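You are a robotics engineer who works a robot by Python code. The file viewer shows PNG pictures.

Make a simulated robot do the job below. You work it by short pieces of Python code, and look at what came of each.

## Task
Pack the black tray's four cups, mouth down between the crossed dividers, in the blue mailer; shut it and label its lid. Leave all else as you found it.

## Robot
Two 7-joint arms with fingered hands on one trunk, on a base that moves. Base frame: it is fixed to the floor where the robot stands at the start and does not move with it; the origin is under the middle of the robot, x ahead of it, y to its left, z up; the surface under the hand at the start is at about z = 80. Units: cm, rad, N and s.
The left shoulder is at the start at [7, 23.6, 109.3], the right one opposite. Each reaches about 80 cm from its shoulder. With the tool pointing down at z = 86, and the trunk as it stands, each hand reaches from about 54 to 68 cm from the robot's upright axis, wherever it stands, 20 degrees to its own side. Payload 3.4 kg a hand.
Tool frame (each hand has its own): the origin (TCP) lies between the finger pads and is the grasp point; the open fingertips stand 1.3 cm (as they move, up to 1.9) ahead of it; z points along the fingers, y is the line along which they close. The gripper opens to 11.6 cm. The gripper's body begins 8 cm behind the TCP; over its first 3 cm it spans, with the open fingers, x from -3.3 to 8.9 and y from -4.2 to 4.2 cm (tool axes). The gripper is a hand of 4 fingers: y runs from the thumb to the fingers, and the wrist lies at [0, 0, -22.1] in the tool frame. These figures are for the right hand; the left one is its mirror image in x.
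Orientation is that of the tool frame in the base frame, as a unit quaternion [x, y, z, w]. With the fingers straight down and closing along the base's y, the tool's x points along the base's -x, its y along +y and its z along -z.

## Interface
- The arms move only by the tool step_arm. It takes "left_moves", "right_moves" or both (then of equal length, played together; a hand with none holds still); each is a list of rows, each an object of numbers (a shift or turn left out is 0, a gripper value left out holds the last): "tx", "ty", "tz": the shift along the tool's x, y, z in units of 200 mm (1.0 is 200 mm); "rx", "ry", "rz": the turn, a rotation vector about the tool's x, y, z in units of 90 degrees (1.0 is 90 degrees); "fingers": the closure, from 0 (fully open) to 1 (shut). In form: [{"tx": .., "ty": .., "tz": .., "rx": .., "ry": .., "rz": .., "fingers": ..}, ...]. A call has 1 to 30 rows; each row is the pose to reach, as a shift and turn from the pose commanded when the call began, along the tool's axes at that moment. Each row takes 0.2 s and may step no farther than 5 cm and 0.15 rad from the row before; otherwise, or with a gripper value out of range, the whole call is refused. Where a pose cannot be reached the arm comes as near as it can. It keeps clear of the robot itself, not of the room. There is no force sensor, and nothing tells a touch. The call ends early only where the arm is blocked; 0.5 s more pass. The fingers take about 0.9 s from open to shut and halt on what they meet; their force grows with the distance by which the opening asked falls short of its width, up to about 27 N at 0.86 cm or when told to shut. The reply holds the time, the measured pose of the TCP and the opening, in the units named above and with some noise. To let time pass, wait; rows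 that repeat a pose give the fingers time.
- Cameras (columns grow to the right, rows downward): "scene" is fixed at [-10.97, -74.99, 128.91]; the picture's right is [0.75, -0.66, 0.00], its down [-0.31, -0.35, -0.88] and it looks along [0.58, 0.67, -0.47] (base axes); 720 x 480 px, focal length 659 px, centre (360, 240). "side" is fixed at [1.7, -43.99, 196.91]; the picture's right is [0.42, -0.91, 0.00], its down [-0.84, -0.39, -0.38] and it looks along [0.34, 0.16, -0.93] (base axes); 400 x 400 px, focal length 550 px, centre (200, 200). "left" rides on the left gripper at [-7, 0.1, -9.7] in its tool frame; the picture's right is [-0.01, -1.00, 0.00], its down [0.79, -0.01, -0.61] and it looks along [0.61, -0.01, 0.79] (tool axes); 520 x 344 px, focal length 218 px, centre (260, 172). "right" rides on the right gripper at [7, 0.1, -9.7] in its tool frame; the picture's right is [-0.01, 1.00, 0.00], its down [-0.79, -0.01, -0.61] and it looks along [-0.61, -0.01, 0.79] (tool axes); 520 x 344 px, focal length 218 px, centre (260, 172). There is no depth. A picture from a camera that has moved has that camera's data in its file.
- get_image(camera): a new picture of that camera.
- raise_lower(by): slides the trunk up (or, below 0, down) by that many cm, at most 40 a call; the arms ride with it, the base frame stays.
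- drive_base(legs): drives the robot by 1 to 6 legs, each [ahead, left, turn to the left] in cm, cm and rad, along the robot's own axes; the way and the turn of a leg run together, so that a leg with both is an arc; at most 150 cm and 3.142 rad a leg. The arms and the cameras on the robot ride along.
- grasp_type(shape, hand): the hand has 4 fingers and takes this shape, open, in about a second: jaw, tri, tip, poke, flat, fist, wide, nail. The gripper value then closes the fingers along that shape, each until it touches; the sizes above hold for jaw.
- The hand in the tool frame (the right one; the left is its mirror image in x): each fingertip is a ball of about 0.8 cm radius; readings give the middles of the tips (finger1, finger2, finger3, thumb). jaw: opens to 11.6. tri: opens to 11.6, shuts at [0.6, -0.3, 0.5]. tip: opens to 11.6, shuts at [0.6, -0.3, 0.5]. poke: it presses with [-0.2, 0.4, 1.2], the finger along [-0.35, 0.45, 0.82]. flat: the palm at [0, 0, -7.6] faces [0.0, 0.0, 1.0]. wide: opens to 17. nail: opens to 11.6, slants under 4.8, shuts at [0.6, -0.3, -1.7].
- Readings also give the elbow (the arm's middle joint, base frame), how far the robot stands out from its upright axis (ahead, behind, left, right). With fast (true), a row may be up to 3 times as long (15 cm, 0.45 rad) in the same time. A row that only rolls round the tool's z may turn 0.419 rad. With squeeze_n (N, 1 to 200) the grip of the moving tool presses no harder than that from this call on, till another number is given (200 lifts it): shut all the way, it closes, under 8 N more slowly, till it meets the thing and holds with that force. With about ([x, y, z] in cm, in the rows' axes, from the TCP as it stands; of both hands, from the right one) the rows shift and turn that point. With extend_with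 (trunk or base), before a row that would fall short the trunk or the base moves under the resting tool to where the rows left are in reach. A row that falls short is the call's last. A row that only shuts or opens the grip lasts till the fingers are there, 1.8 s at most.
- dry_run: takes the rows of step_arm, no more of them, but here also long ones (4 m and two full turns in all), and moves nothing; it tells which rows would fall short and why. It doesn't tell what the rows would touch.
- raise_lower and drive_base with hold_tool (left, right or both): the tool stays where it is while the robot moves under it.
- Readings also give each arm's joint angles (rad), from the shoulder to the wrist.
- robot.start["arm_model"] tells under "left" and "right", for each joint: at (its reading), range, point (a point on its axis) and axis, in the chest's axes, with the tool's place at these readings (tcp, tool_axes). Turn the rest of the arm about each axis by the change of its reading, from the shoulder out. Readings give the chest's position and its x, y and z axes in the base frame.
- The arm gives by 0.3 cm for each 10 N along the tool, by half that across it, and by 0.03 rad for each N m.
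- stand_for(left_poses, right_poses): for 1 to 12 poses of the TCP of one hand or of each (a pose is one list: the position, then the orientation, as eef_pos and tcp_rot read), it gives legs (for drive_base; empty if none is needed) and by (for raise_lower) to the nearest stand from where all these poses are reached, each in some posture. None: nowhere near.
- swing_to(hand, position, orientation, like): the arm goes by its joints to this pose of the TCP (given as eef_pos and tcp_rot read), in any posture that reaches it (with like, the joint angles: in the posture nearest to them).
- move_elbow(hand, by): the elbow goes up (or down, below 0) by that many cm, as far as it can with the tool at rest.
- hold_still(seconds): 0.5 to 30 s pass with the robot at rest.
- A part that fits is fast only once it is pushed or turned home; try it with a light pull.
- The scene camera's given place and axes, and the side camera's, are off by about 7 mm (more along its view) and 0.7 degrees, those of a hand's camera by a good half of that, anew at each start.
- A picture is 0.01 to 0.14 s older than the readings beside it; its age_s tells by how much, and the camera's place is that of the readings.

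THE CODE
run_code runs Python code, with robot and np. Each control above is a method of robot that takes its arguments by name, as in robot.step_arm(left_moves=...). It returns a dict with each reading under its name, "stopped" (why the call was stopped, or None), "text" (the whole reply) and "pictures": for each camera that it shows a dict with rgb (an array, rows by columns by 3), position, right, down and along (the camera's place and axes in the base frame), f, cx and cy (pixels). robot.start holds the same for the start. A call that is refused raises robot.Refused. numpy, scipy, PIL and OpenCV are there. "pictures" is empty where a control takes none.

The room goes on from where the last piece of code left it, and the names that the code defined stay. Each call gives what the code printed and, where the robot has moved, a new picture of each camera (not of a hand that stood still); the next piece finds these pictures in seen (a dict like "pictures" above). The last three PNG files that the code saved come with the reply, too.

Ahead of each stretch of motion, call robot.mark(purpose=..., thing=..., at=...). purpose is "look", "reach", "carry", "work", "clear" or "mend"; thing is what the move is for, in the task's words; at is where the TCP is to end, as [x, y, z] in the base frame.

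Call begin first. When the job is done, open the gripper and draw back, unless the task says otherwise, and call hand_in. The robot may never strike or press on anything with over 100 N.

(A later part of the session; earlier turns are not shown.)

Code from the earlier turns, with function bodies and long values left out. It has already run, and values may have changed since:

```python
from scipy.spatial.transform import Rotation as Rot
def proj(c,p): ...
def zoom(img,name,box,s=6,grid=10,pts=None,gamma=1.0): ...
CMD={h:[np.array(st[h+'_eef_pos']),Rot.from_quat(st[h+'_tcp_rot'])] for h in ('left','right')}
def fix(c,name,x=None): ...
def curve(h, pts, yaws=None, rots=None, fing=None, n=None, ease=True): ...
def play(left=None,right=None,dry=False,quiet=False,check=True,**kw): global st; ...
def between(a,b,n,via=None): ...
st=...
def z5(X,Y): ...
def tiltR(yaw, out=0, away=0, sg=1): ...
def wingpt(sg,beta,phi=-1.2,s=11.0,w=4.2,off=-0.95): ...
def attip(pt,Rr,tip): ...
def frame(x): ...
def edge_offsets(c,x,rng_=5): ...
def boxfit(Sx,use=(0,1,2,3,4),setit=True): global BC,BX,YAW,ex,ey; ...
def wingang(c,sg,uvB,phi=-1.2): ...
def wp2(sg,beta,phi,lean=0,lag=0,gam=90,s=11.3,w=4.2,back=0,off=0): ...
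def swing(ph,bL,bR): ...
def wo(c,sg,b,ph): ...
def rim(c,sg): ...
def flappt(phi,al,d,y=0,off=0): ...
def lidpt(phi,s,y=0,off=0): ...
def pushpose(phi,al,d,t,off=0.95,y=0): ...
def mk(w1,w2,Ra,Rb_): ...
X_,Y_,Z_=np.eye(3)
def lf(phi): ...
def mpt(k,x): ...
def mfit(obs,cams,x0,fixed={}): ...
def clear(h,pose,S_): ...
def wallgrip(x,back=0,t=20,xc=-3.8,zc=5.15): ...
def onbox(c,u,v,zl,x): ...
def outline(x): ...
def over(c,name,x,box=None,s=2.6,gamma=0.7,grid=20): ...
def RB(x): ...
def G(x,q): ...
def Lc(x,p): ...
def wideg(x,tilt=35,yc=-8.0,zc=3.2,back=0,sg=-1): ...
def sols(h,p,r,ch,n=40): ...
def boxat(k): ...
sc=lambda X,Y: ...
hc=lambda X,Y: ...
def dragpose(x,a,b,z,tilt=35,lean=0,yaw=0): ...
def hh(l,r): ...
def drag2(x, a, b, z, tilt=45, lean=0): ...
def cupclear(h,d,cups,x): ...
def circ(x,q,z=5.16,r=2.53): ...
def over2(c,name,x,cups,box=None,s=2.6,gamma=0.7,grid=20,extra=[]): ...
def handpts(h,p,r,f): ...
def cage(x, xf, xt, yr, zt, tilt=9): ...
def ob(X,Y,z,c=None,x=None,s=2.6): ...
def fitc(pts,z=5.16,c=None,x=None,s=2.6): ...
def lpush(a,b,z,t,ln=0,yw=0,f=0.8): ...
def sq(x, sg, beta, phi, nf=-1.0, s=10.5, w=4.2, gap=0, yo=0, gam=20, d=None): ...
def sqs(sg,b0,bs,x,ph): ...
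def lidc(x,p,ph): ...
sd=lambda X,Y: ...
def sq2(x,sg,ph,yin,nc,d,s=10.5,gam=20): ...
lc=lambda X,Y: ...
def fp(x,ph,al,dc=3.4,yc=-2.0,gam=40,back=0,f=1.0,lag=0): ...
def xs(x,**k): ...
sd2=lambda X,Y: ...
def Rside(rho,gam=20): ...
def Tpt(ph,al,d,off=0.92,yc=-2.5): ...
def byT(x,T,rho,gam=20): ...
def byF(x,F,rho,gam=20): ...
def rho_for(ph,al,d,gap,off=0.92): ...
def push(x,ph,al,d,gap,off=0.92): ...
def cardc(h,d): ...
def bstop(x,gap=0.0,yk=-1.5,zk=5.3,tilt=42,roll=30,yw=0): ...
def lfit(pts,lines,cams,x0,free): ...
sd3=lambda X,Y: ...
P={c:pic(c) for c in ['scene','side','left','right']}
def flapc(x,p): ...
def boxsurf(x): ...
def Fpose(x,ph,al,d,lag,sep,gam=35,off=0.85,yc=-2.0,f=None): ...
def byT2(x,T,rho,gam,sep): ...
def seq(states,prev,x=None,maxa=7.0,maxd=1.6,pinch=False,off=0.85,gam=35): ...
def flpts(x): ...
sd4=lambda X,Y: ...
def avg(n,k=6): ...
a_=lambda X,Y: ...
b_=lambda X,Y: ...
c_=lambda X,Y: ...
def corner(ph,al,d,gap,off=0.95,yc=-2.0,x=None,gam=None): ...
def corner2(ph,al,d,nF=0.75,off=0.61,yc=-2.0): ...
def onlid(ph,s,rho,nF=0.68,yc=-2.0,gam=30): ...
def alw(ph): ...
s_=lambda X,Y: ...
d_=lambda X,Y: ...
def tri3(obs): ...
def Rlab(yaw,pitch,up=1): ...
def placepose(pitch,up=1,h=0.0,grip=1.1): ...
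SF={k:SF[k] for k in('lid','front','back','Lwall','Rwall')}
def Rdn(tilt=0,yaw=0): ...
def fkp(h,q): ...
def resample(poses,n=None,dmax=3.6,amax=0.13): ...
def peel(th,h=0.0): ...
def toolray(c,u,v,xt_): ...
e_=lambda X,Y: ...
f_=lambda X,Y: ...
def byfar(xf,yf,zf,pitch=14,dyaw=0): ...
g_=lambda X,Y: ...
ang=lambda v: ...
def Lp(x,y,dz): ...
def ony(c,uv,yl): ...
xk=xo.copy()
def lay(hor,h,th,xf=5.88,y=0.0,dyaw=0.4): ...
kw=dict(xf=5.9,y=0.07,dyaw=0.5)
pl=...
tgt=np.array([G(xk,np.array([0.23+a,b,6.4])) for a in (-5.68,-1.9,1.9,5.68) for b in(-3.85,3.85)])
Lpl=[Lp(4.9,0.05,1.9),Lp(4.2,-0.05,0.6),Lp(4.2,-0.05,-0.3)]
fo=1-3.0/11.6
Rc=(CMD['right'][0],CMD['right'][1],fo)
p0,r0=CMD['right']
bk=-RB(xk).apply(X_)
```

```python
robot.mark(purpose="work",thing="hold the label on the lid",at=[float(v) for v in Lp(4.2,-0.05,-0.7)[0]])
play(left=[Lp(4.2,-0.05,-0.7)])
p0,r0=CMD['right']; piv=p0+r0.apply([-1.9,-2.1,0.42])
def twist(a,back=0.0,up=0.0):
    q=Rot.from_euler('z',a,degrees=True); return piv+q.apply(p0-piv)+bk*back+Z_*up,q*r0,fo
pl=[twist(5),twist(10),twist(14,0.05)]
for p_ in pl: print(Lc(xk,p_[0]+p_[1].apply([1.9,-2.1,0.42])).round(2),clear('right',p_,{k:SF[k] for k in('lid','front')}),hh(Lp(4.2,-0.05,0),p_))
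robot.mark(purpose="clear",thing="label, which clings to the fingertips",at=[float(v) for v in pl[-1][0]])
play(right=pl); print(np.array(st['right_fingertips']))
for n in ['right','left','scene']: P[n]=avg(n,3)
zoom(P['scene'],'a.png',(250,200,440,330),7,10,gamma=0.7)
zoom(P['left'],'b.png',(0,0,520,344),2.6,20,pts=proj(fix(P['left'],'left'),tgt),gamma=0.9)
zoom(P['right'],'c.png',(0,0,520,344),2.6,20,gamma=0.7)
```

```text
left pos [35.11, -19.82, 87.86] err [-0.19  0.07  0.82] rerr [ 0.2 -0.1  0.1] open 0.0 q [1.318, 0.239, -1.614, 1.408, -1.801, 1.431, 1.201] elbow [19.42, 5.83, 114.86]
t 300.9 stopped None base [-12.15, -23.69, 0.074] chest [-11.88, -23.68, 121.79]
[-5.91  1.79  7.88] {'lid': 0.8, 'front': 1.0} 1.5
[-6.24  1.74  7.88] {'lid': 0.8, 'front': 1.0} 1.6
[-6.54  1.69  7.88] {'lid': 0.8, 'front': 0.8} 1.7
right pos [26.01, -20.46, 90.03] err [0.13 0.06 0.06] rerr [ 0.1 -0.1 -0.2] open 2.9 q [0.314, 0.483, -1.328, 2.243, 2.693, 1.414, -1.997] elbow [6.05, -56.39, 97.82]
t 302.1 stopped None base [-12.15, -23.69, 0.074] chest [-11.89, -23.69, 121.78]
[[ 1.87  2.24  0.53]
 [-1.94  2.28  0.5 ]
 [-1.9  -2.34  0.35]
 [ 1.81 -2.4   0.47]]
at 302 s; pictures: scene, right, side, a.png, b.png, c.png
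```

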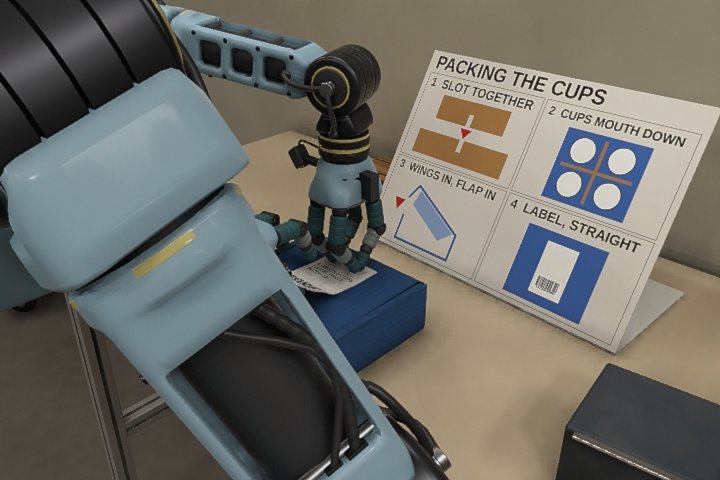

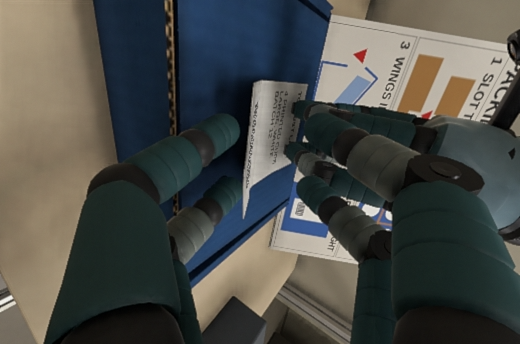

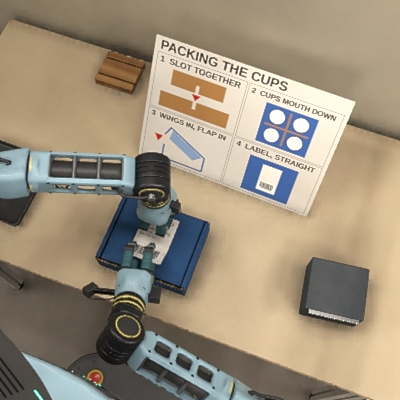

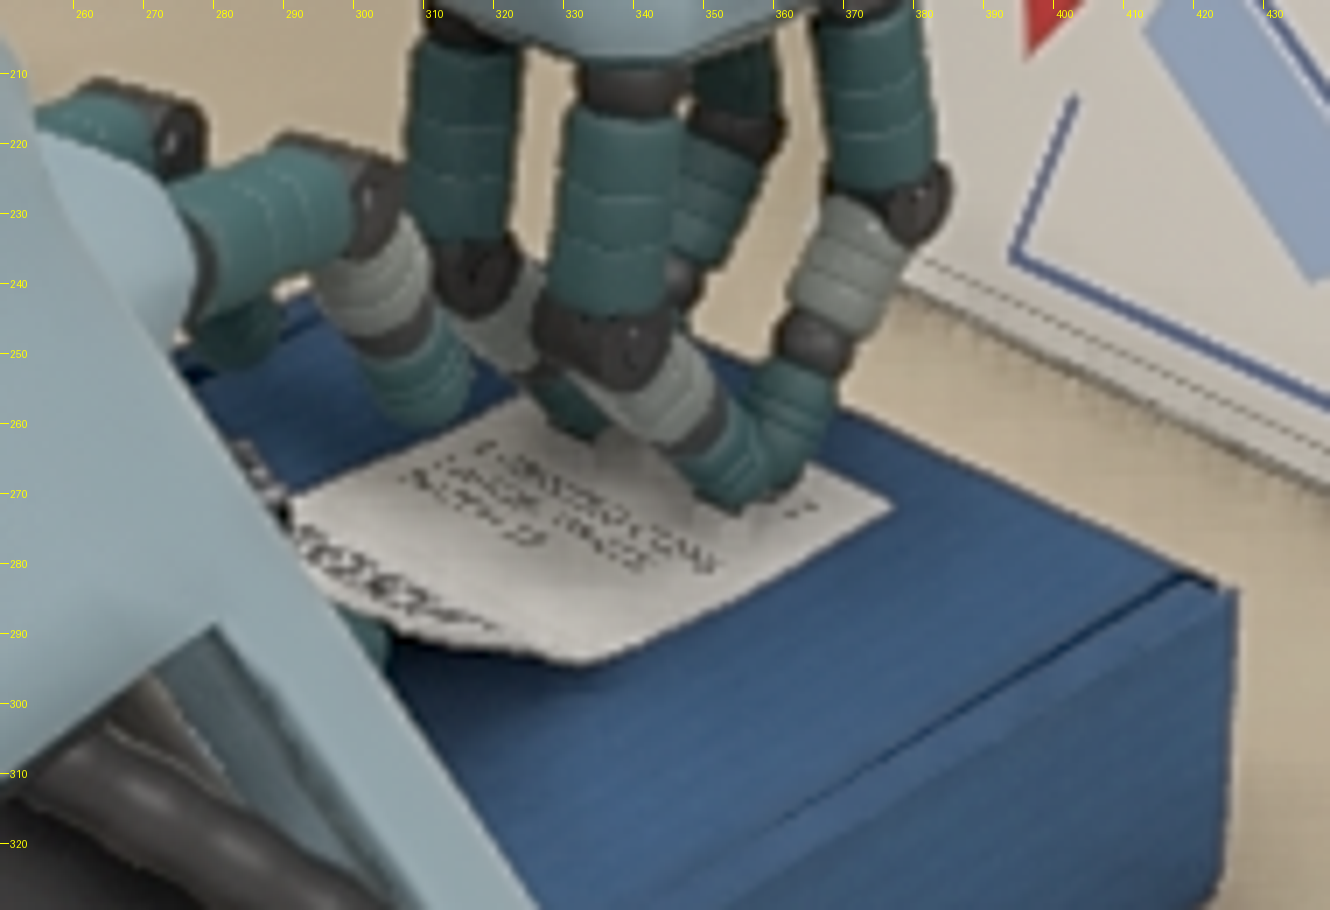

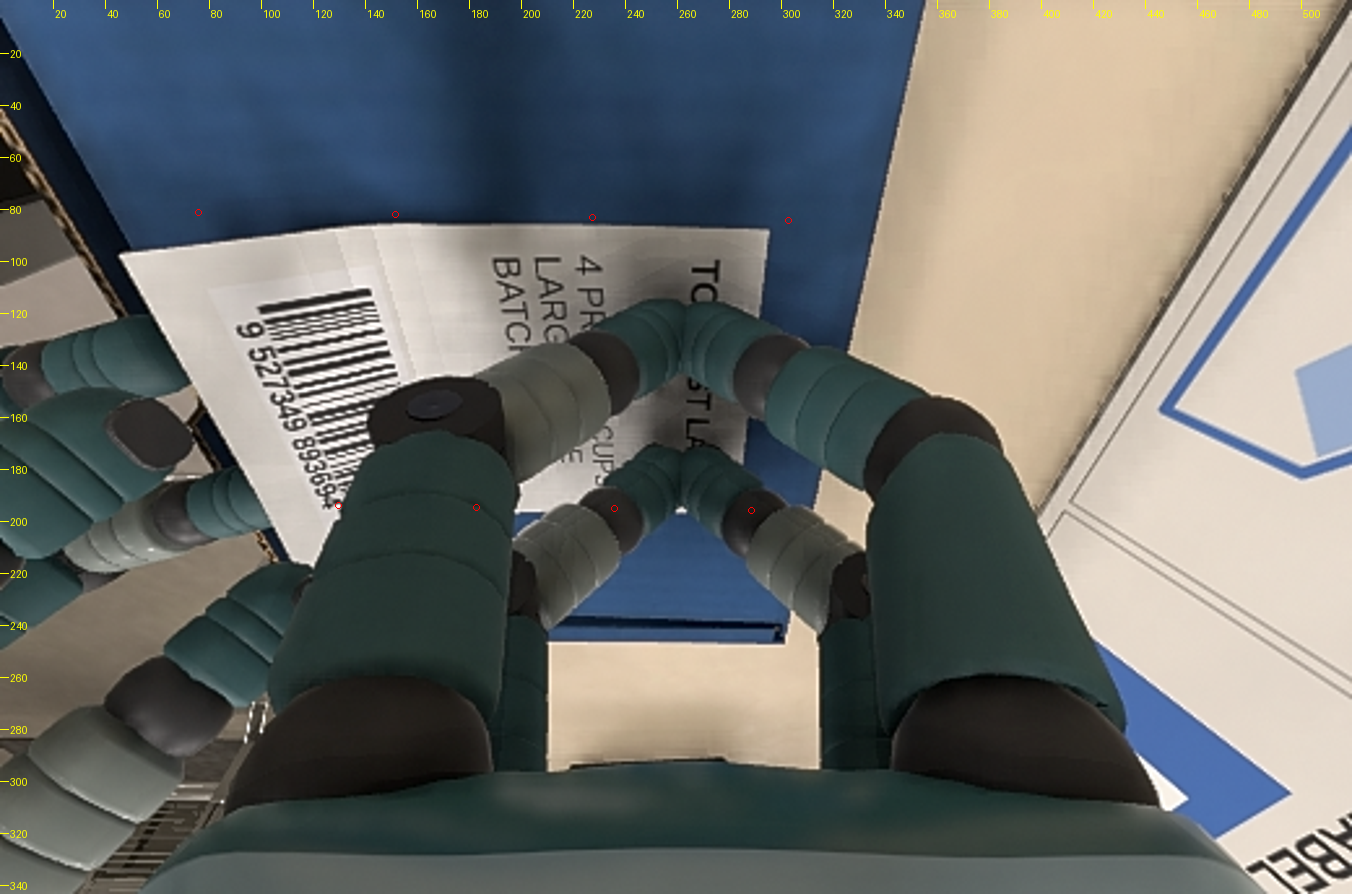

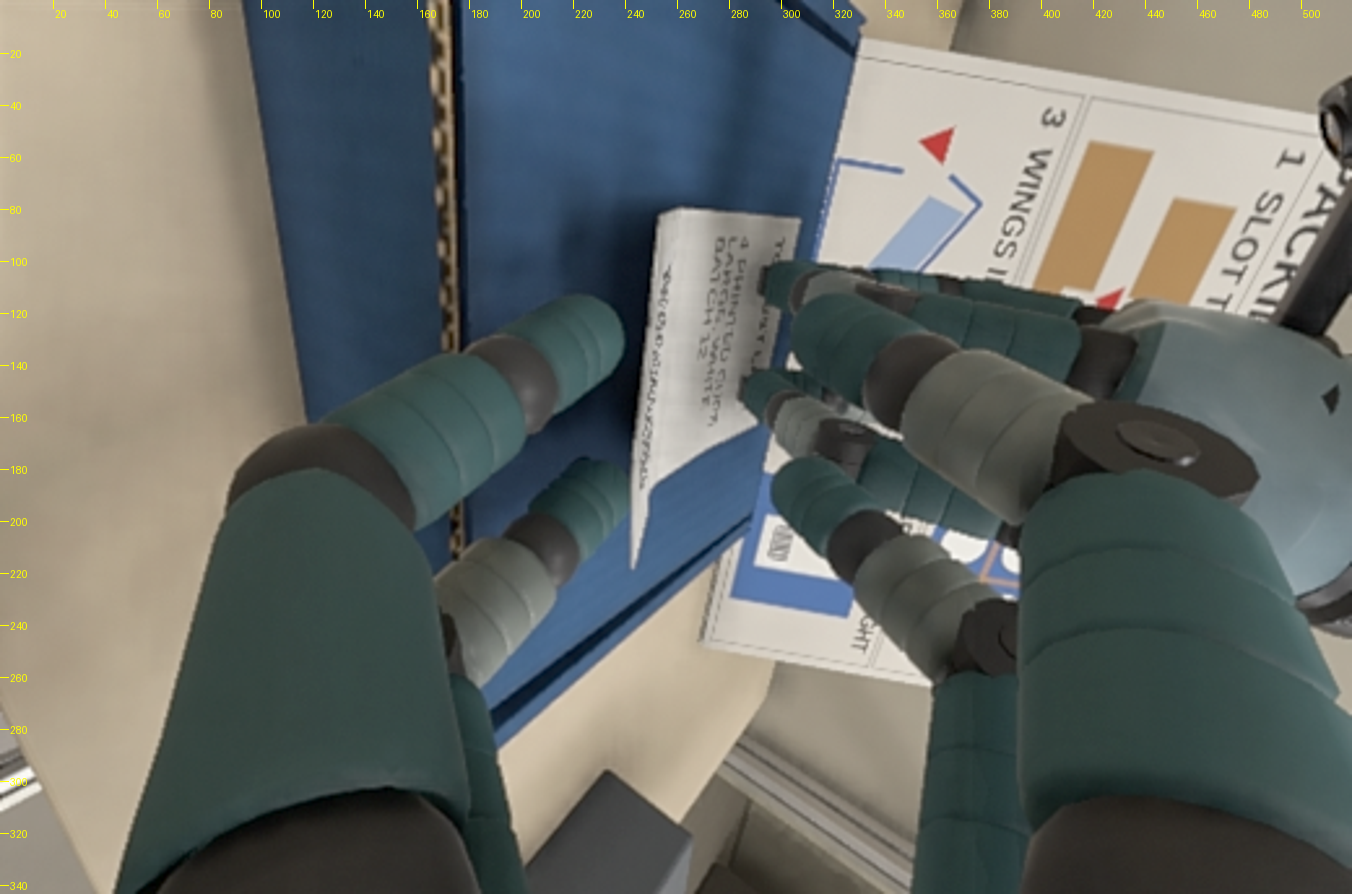

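```python
pl=[twist(14,0.7),twist(14,1.5,0.1),twist(14,2.6,0.5)]
robot.mark(purpose="clear",thing="label",at=[float(v) for v in pl[-1][0]])
play(right=pl); print(np.array(st['right_fingertips']))
for n in ['right','left','scene']: P[n]=avg(n,3)
zoom(P['left'],'b.png',(0,0,520,344),2.6,20,pts=proj(fix(P['left'],'left'),tgt),gamma=0.9)
zoom(P['right'],'c.png',(0,0,520,344),2.6,20,gamma=0.7)
```

```text
right pos [23.42, -20.85, 90.51] err [ 0.08 -0.13  0.04] rerr [-0.  -0.1 -0.1] open 2.9 q [0.274, 0.492, -1.374, 2.3, 2.628, 1.463, -1.993] elbow [4.98, -56.87, 97.55]
t 303.4 stopped None base [-12.14, -23.69, 0.074] chest [-11.89, -23.69, 121.78]
[[ 1.87  2.24  0.53]
 [-1.94  2.28  0.5 ]
 [-1.9  -2.34  0.35]
 [ 1.81 -2.4   0.47]]
at 303 s; pictures: scene, right, side, b.png, c.png
```

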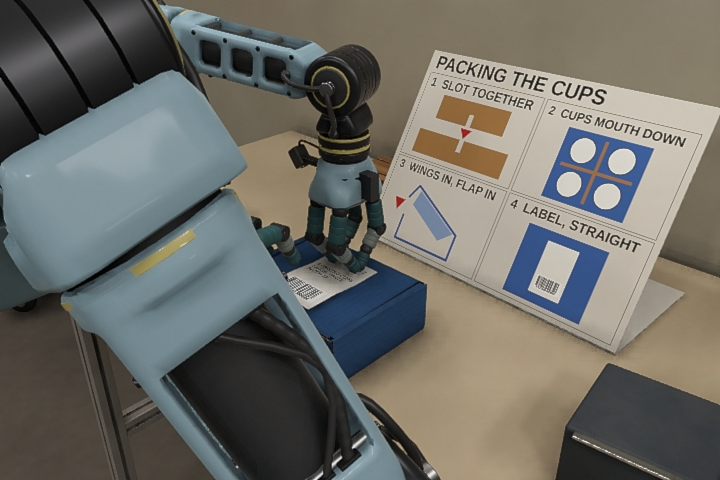

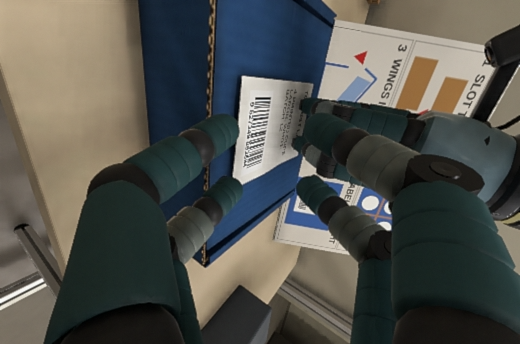

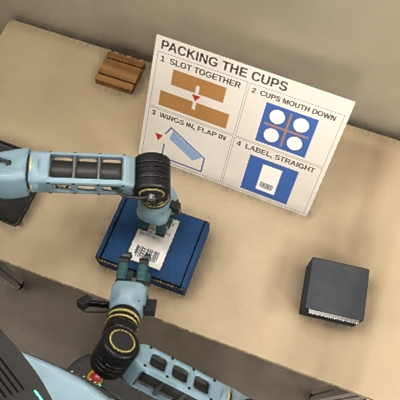

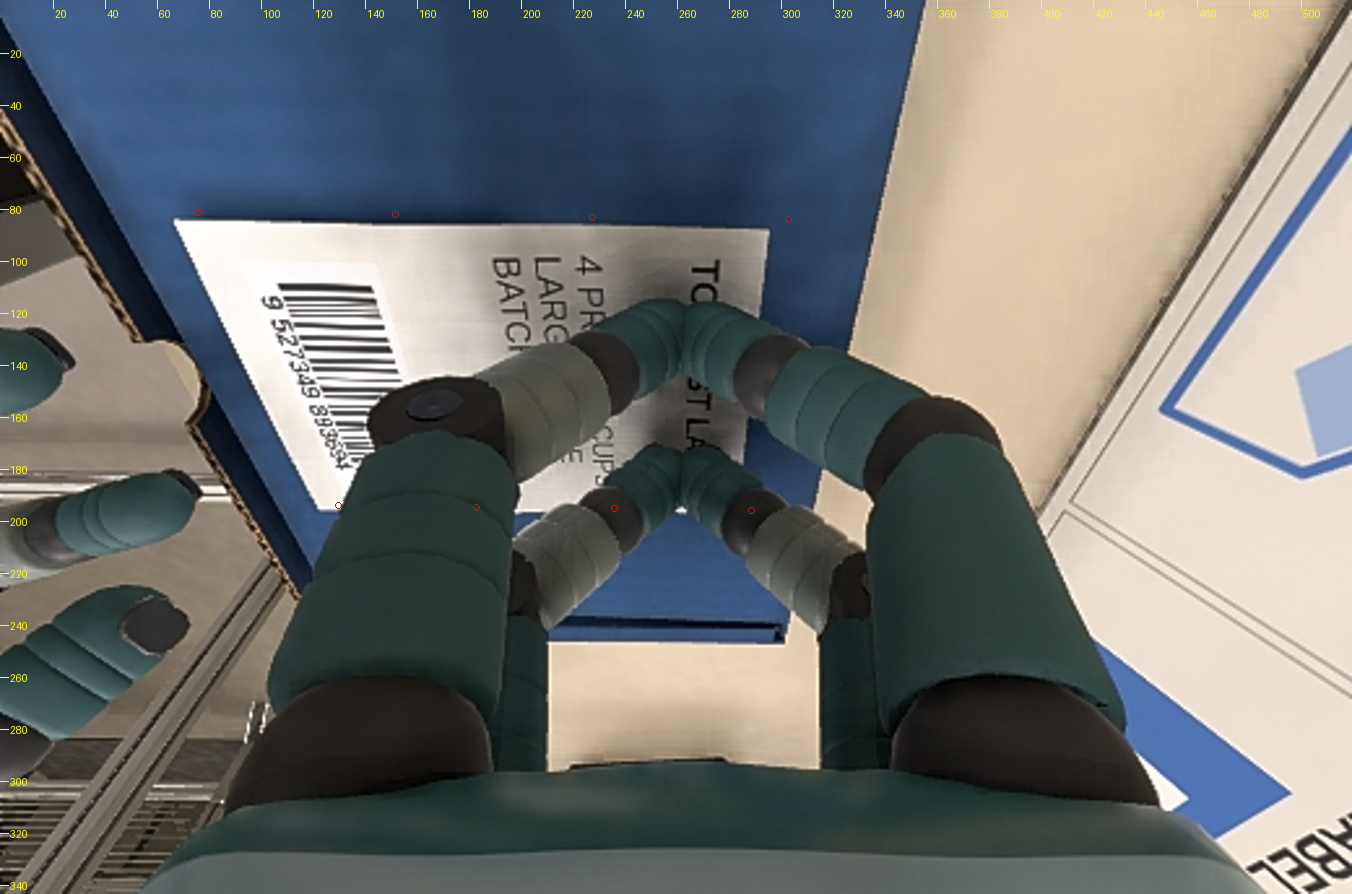

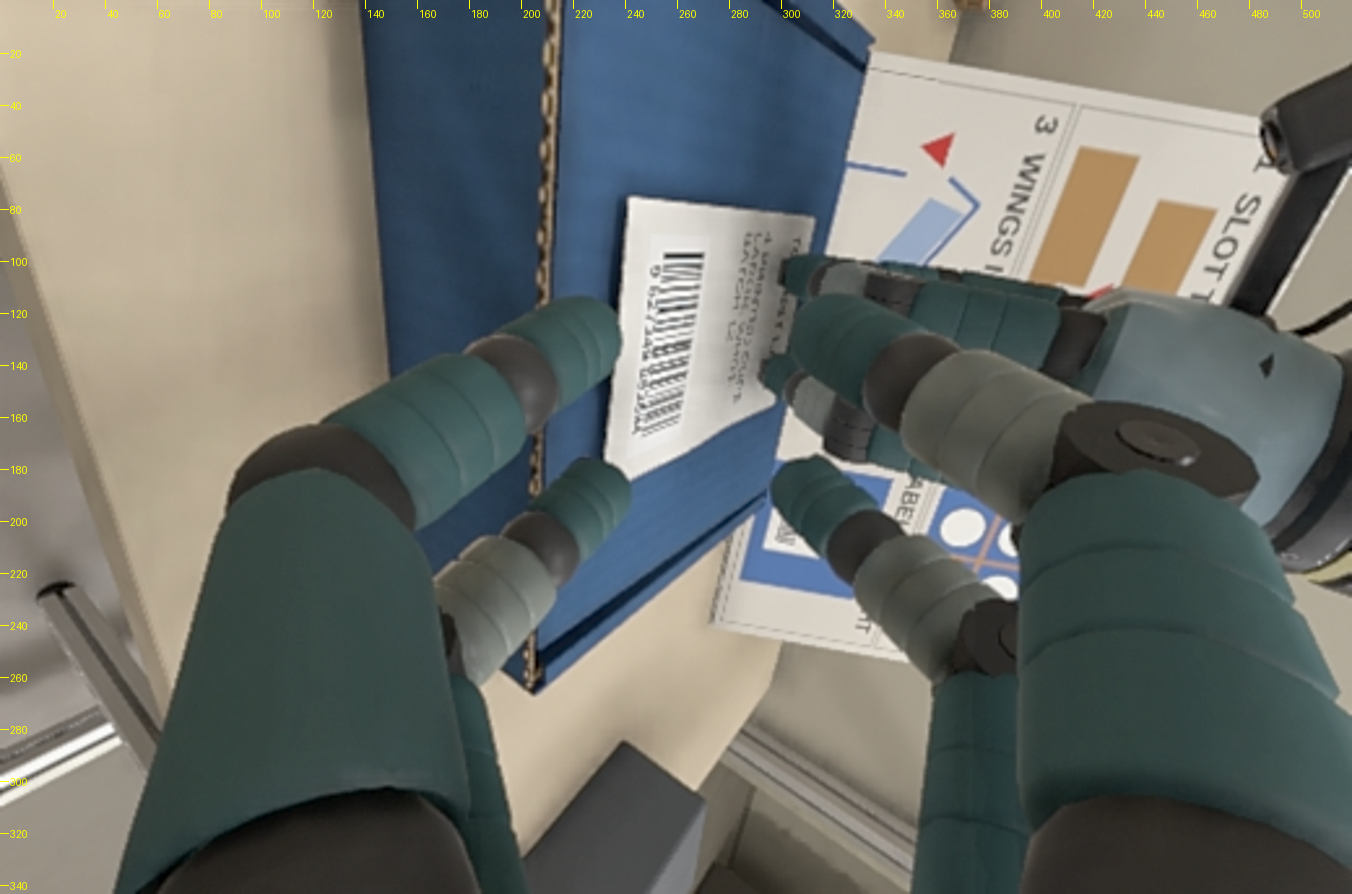

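```python
rE=Rlab(19,14,1)
Rr=curve('right',[(22.0,-24,91.3),(21.5,-31,91.3),(22,-39,91)],rots=[(0,Rlab(19,31,1)),(2,rE)],fing=[(0,fo),(2,0.35)])
print(len(Rr),[min(clear('right',p_,SF).values()) for p_ in Rr],[(lambda c:(c[0][:,2]-c[1]).min().round(1))(handpts('right',*p_)) for p_ in Rr])
Lpl=[Lp(4.2,-0.05,-0.45),Lp(4.2,-0.05,-0.25),Lp(3.4,-0.05,-0.25),Lp(2.5,-0.05,-0.25),Lp(1.6,-0.05,-0.25)]
print([hh(Lpl[min(i,4)],p_) for i,p_ in enumerate(Rr)])
robot.mark(purpose="work",thing="smooth the label onto the lid",at=[float(v) for v in Lpl[-1][0]])
play(left=Lpl,right=Rr)
for n in ['side','left','scene']: P[n]=avg(n,3)
zoom(P['side'],'a.png',(90,170,230,300),7.5,10,pts=proj(fix(P['side'],'side'),tgt),gamma=0.9)
zoom(P['left'],'b.png',(0,0,520,344),2.6,20,pts=proj(fix(P['left'],'left'),tgt),gamma=0.9)
```

```text
7 [1.8, 2.4, 2.5, 3.3, 3.7, 5.6, 6.6] [np.float64(88.0), np.float64(88.1), np.float64(87.7), np.float64(87.2), np.float64(86.6), np.float64(86.0), np.float64(85.7)]
[np.float64(5.3), np.float64(7.1), np.float64(7.5), np.float64(8.5), np.float64(10.2), np.float64(12.8), np.float64(14.1)]
left pos [32.84, -20.16, 87.87] err [ 0.14 -0.06  0.44] rerr [ 0.2 -0.1  0. ] open 0.0 q [1.312, 0.281, -1.625, 1.532, -1.822, 1.436, 1.283] elbow [19.39, 7.13, 114.64]
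right pos [22.06, -39.13, 91.06] err [ 0.06 -0.13  0.06] rerr [-0.   0.3  0.1] open 7.7 q [0.087, 1.311, -1.466, 2.426, 1.854, 1.122, -1.194] elbow [-0.41, -72.52, 112.08]
t 306.0 stopped None base [-12.15, -23.69, 0.074] chest [-11.72, -23.86, 121.7]
at 306 s; pictures: scene, right, left, side, a.png, b.png
```

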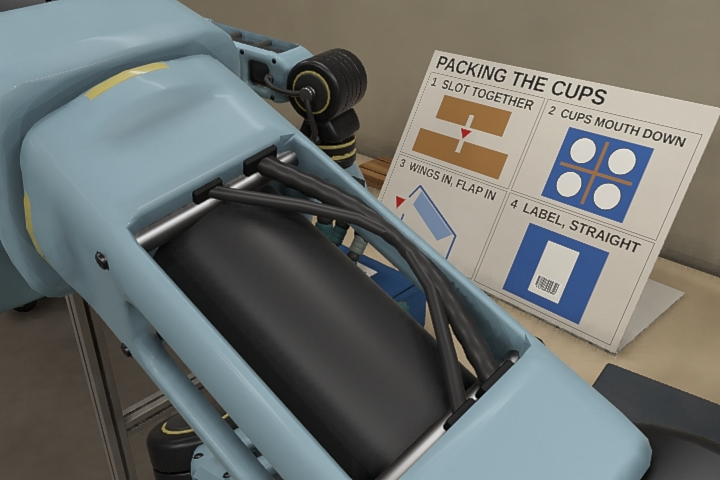

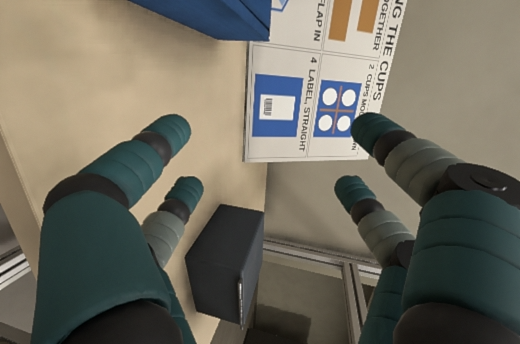

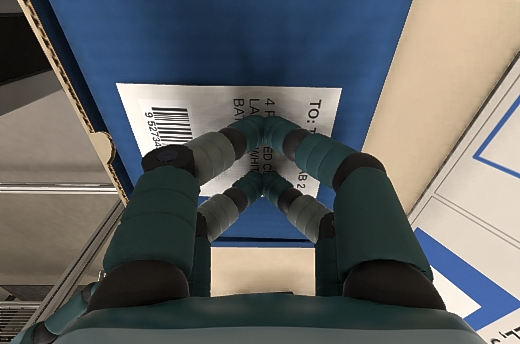

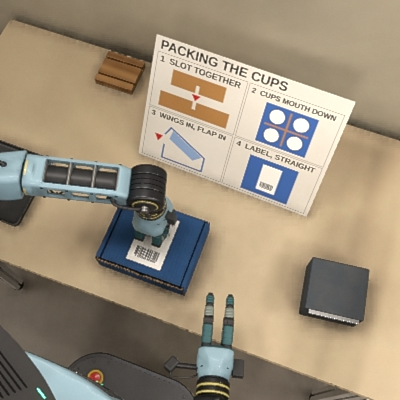

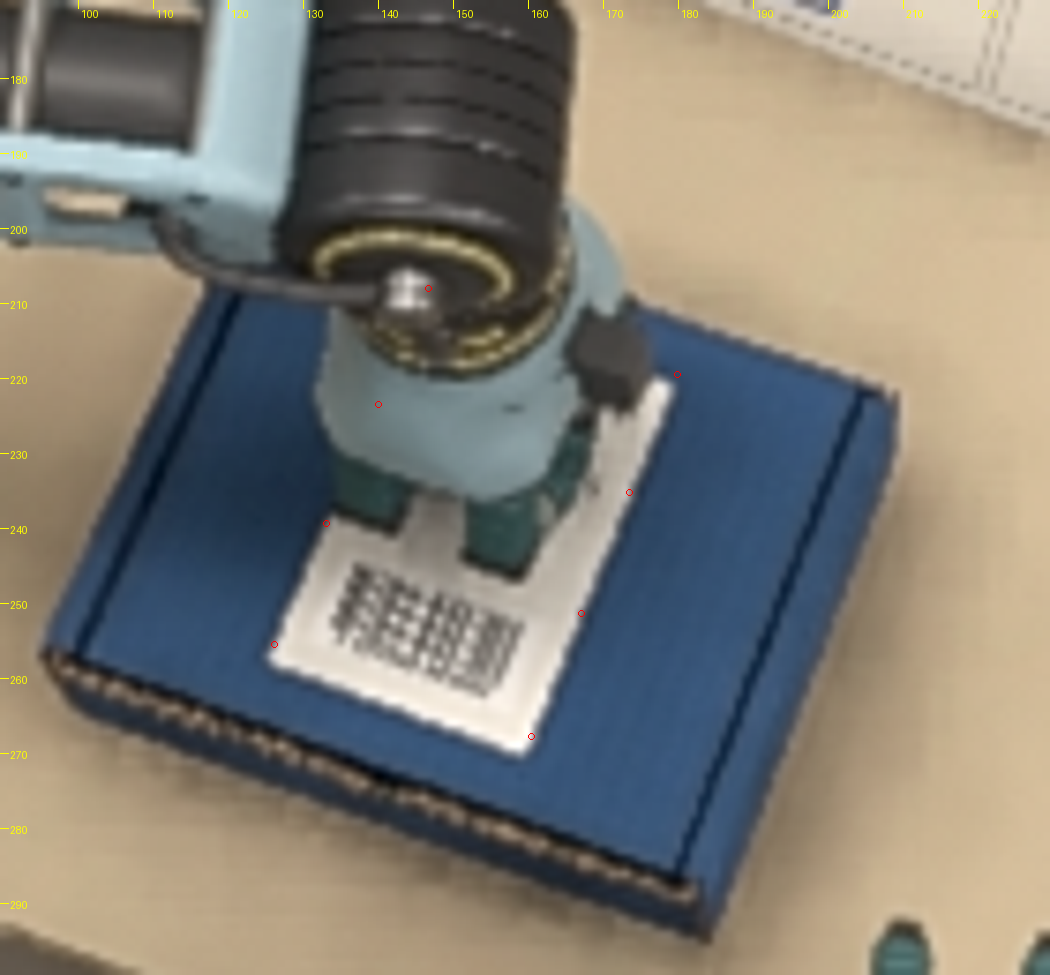

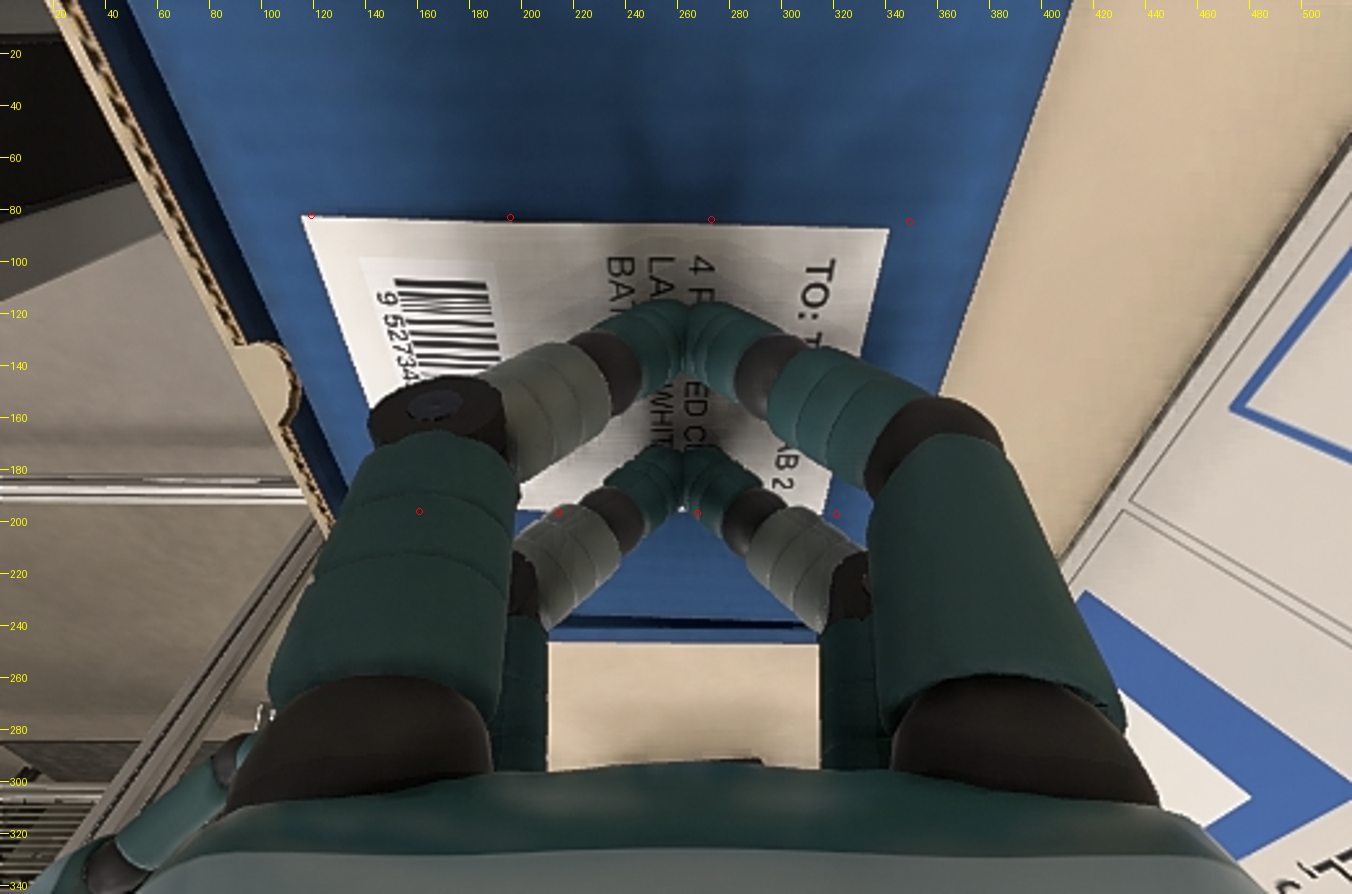

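```python
way=[(0.2,0),(-1.3,0),(-2.8,0),(-4.0,0),(-4.8,0.1),(-4.8,1.1),(-3.6,1.2),(-2,1.2),(-0.3,1.2),(1.4,1.2),(3.1,1.2),(4.3,1.2),(4.8,0.9)]
Lpl=[Lp(x_,y_-0.05,-0.2) for x_,y_ in way]
robot.mark(purpose="work",thing="smooth the label onto the lid",at=[float(v) for v in Lpl[-1][0]])
play(left=Lpl)
for n in ['side','left']: P[n]=avg(n,3)
zoom(P['side'],'a.png',(90,170,230,300),7.5,10,pts=proj(fix(P['side'],'side'),tgt),gamma=0.9)
```

```text
left pos [35.62, -18.99, 87.84] err [-0.2  -0.04  0.28] rerr [0.1 0.3 0.1] open 0.0 q [1.316, 0.26, -1.606, 1.401, -1.796, 1.436, 1.171] elbow [19.47, 6.48, 114.85]
t 309.1 stopped None base [-12.15, -23.69, 0.074] chest [-11.78, -23.83, 121.8]
at 309 s; pictures: scene, left, side, a.png
```

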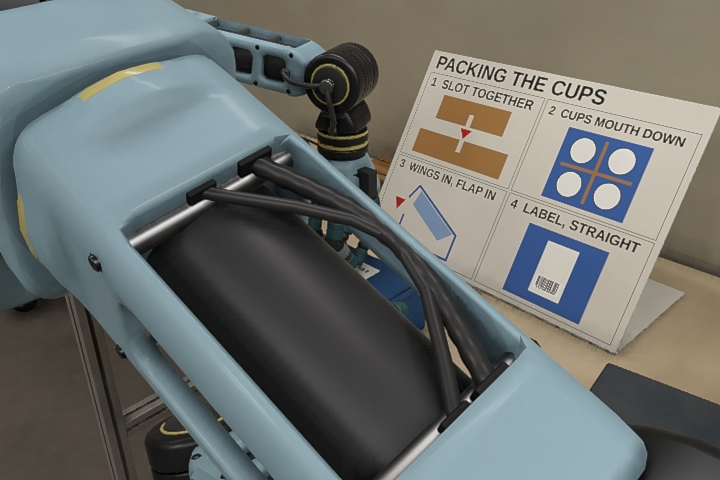

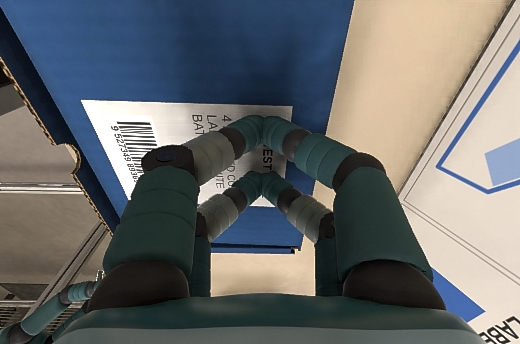

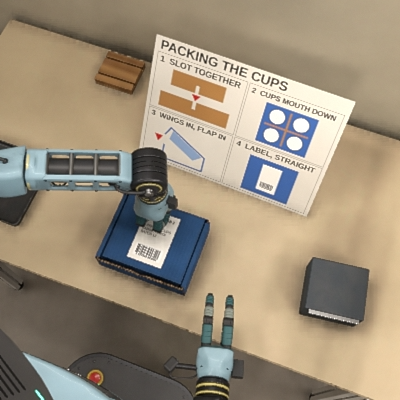

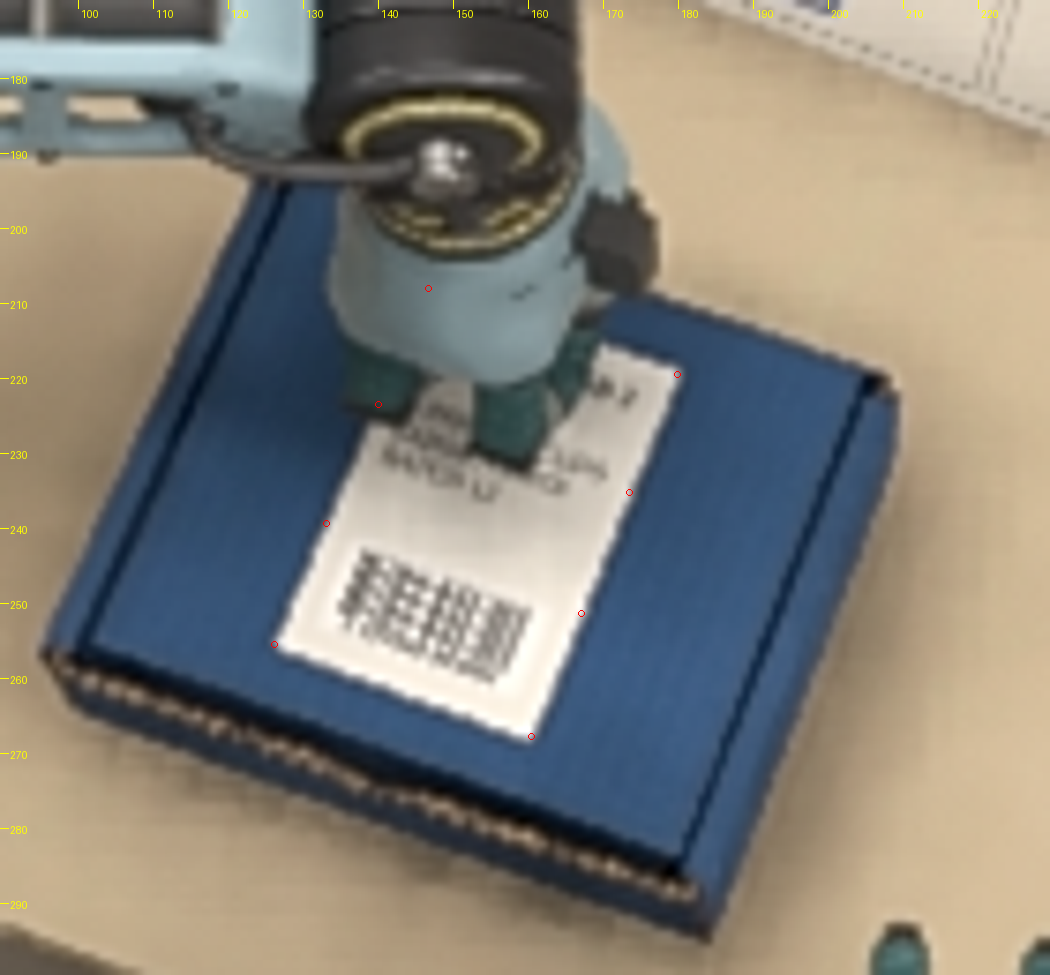

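```python
way=[(4.85,-0.2),(4.7,-1.15),(3.5,-1.2),(2.0,-1.2),(0.4,-1.2),(-1.2,-1.2),(-2.8,-1.2),(-4.0,-1.2),(-4.8,-1.2)]
Lpl=[Lp(x_,y_-0.05,-0.2) for x_,y_ in way]
robot.mark(purpose="work",thing="smooth the label onto the lid",at=[float(v) for v in Lpl[-1][0]])
play(left=Lpl)
for n in ['side','left']: P[n]=avg(n,3)
zoom(P['side'],'a.png',(90,170,230,300),7.5,10,pts=proj(fix(P['side'],'side'),tgt),gamma=0.9)
zoom(P['left'],'b.png',(0,0,520,344),2.6,20,gamma=0.8)
```

```text
left pos [26.38, -21.83, 87.59] err [-0.04 -0.03  0.26] rerr [ 0.1 -0.2 -0.1] open 0.0 q [1.283, 0.302, -1.653, 1.759, -1.88, 1.463, 1.494] elbow [18.78, 7.27, 113.99]
t 311.4 stopped None base [-12.15, -23.69, 0.074] chest [-11.63, -23.82, 121.85]
at 311 s; pictures: scene, left, side, a.png, b.png
```

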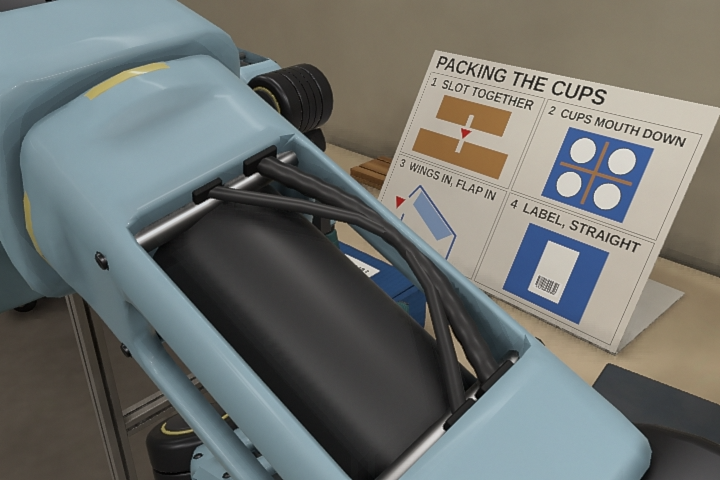

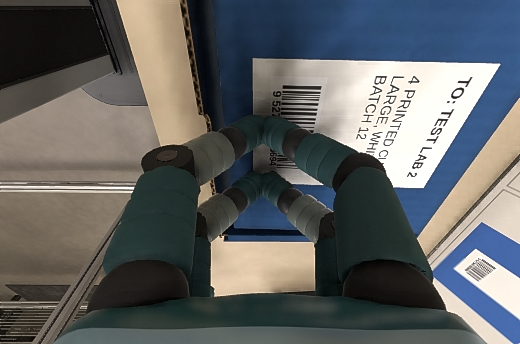

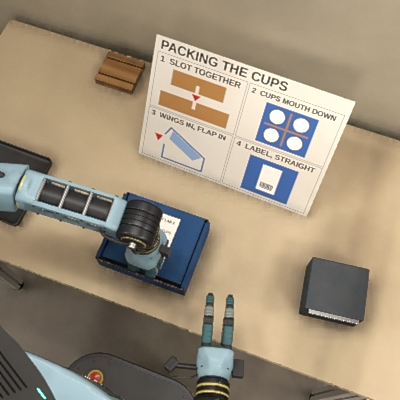

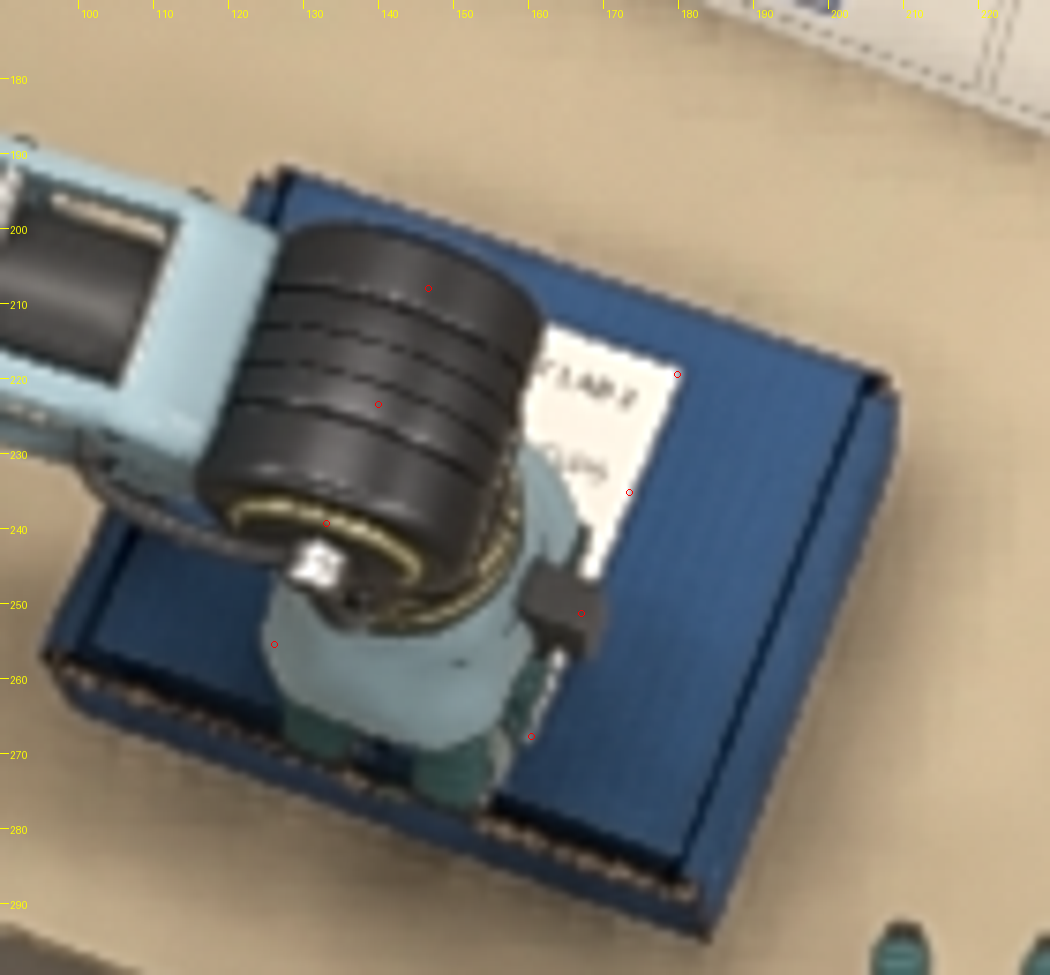

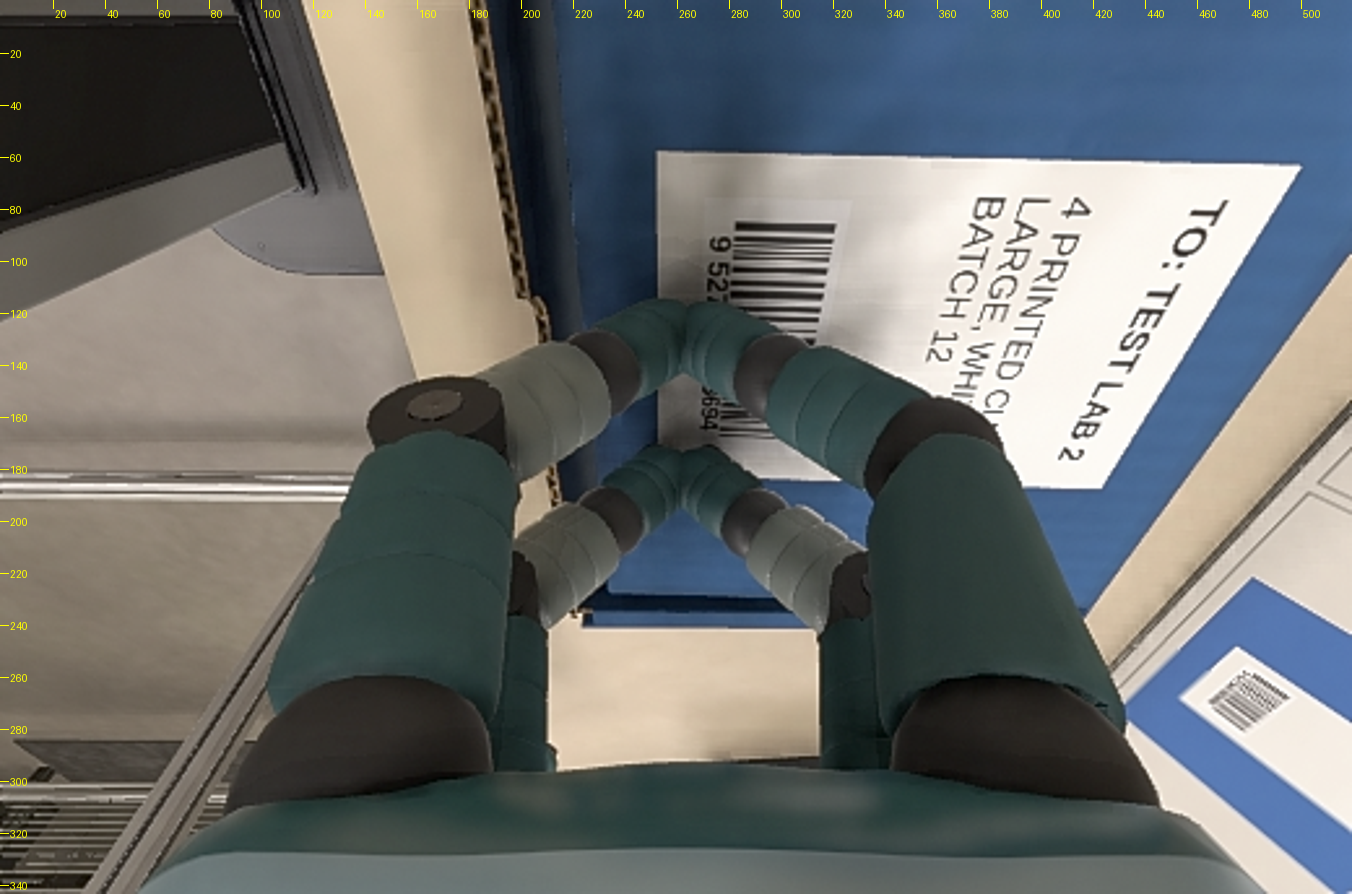

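```python
Lpl=[Lp(-4.8,-1.2,1.0),Lp(-4.0,-0.5,3.3),Lp(-2.2,1.0,5.5)]
robot.mark(purpose="clear",thing="labelled mailer",at=[float(v) for v in Lpl[-1][0]])
play(left=Lpl)
for n in ['side','left','right']: P[n]=avg(n,4)
zoom(P['side'],'a.png',(90,170,230,300),7.5,10,gamma=0.7)
zoom(P['left'],'b.png',(0,0,520,344),2.6,20,gamma=0.7)
zoom(P['right'],'c.png',(110,0,300,70),7,10,gamma=0.6)
```

```text
left pos [28.96, -19.52, 93.04] err [ 0.13 -0.17 -0.05] rerr [-0.1  0.1  0.1] open 0.0 q [1.37, 0.374, -1.56, 1.778, -1.766, 1.546, 1.414] elbow [18.92, 9.58, 116.62]
t 312.7 stopped None base [-12.15, -23.69, 0.074] chest [-11.59, -23.81, 121.84]
at 313 s; pictures: scene, left, side, a.png, b.png, c.png
```

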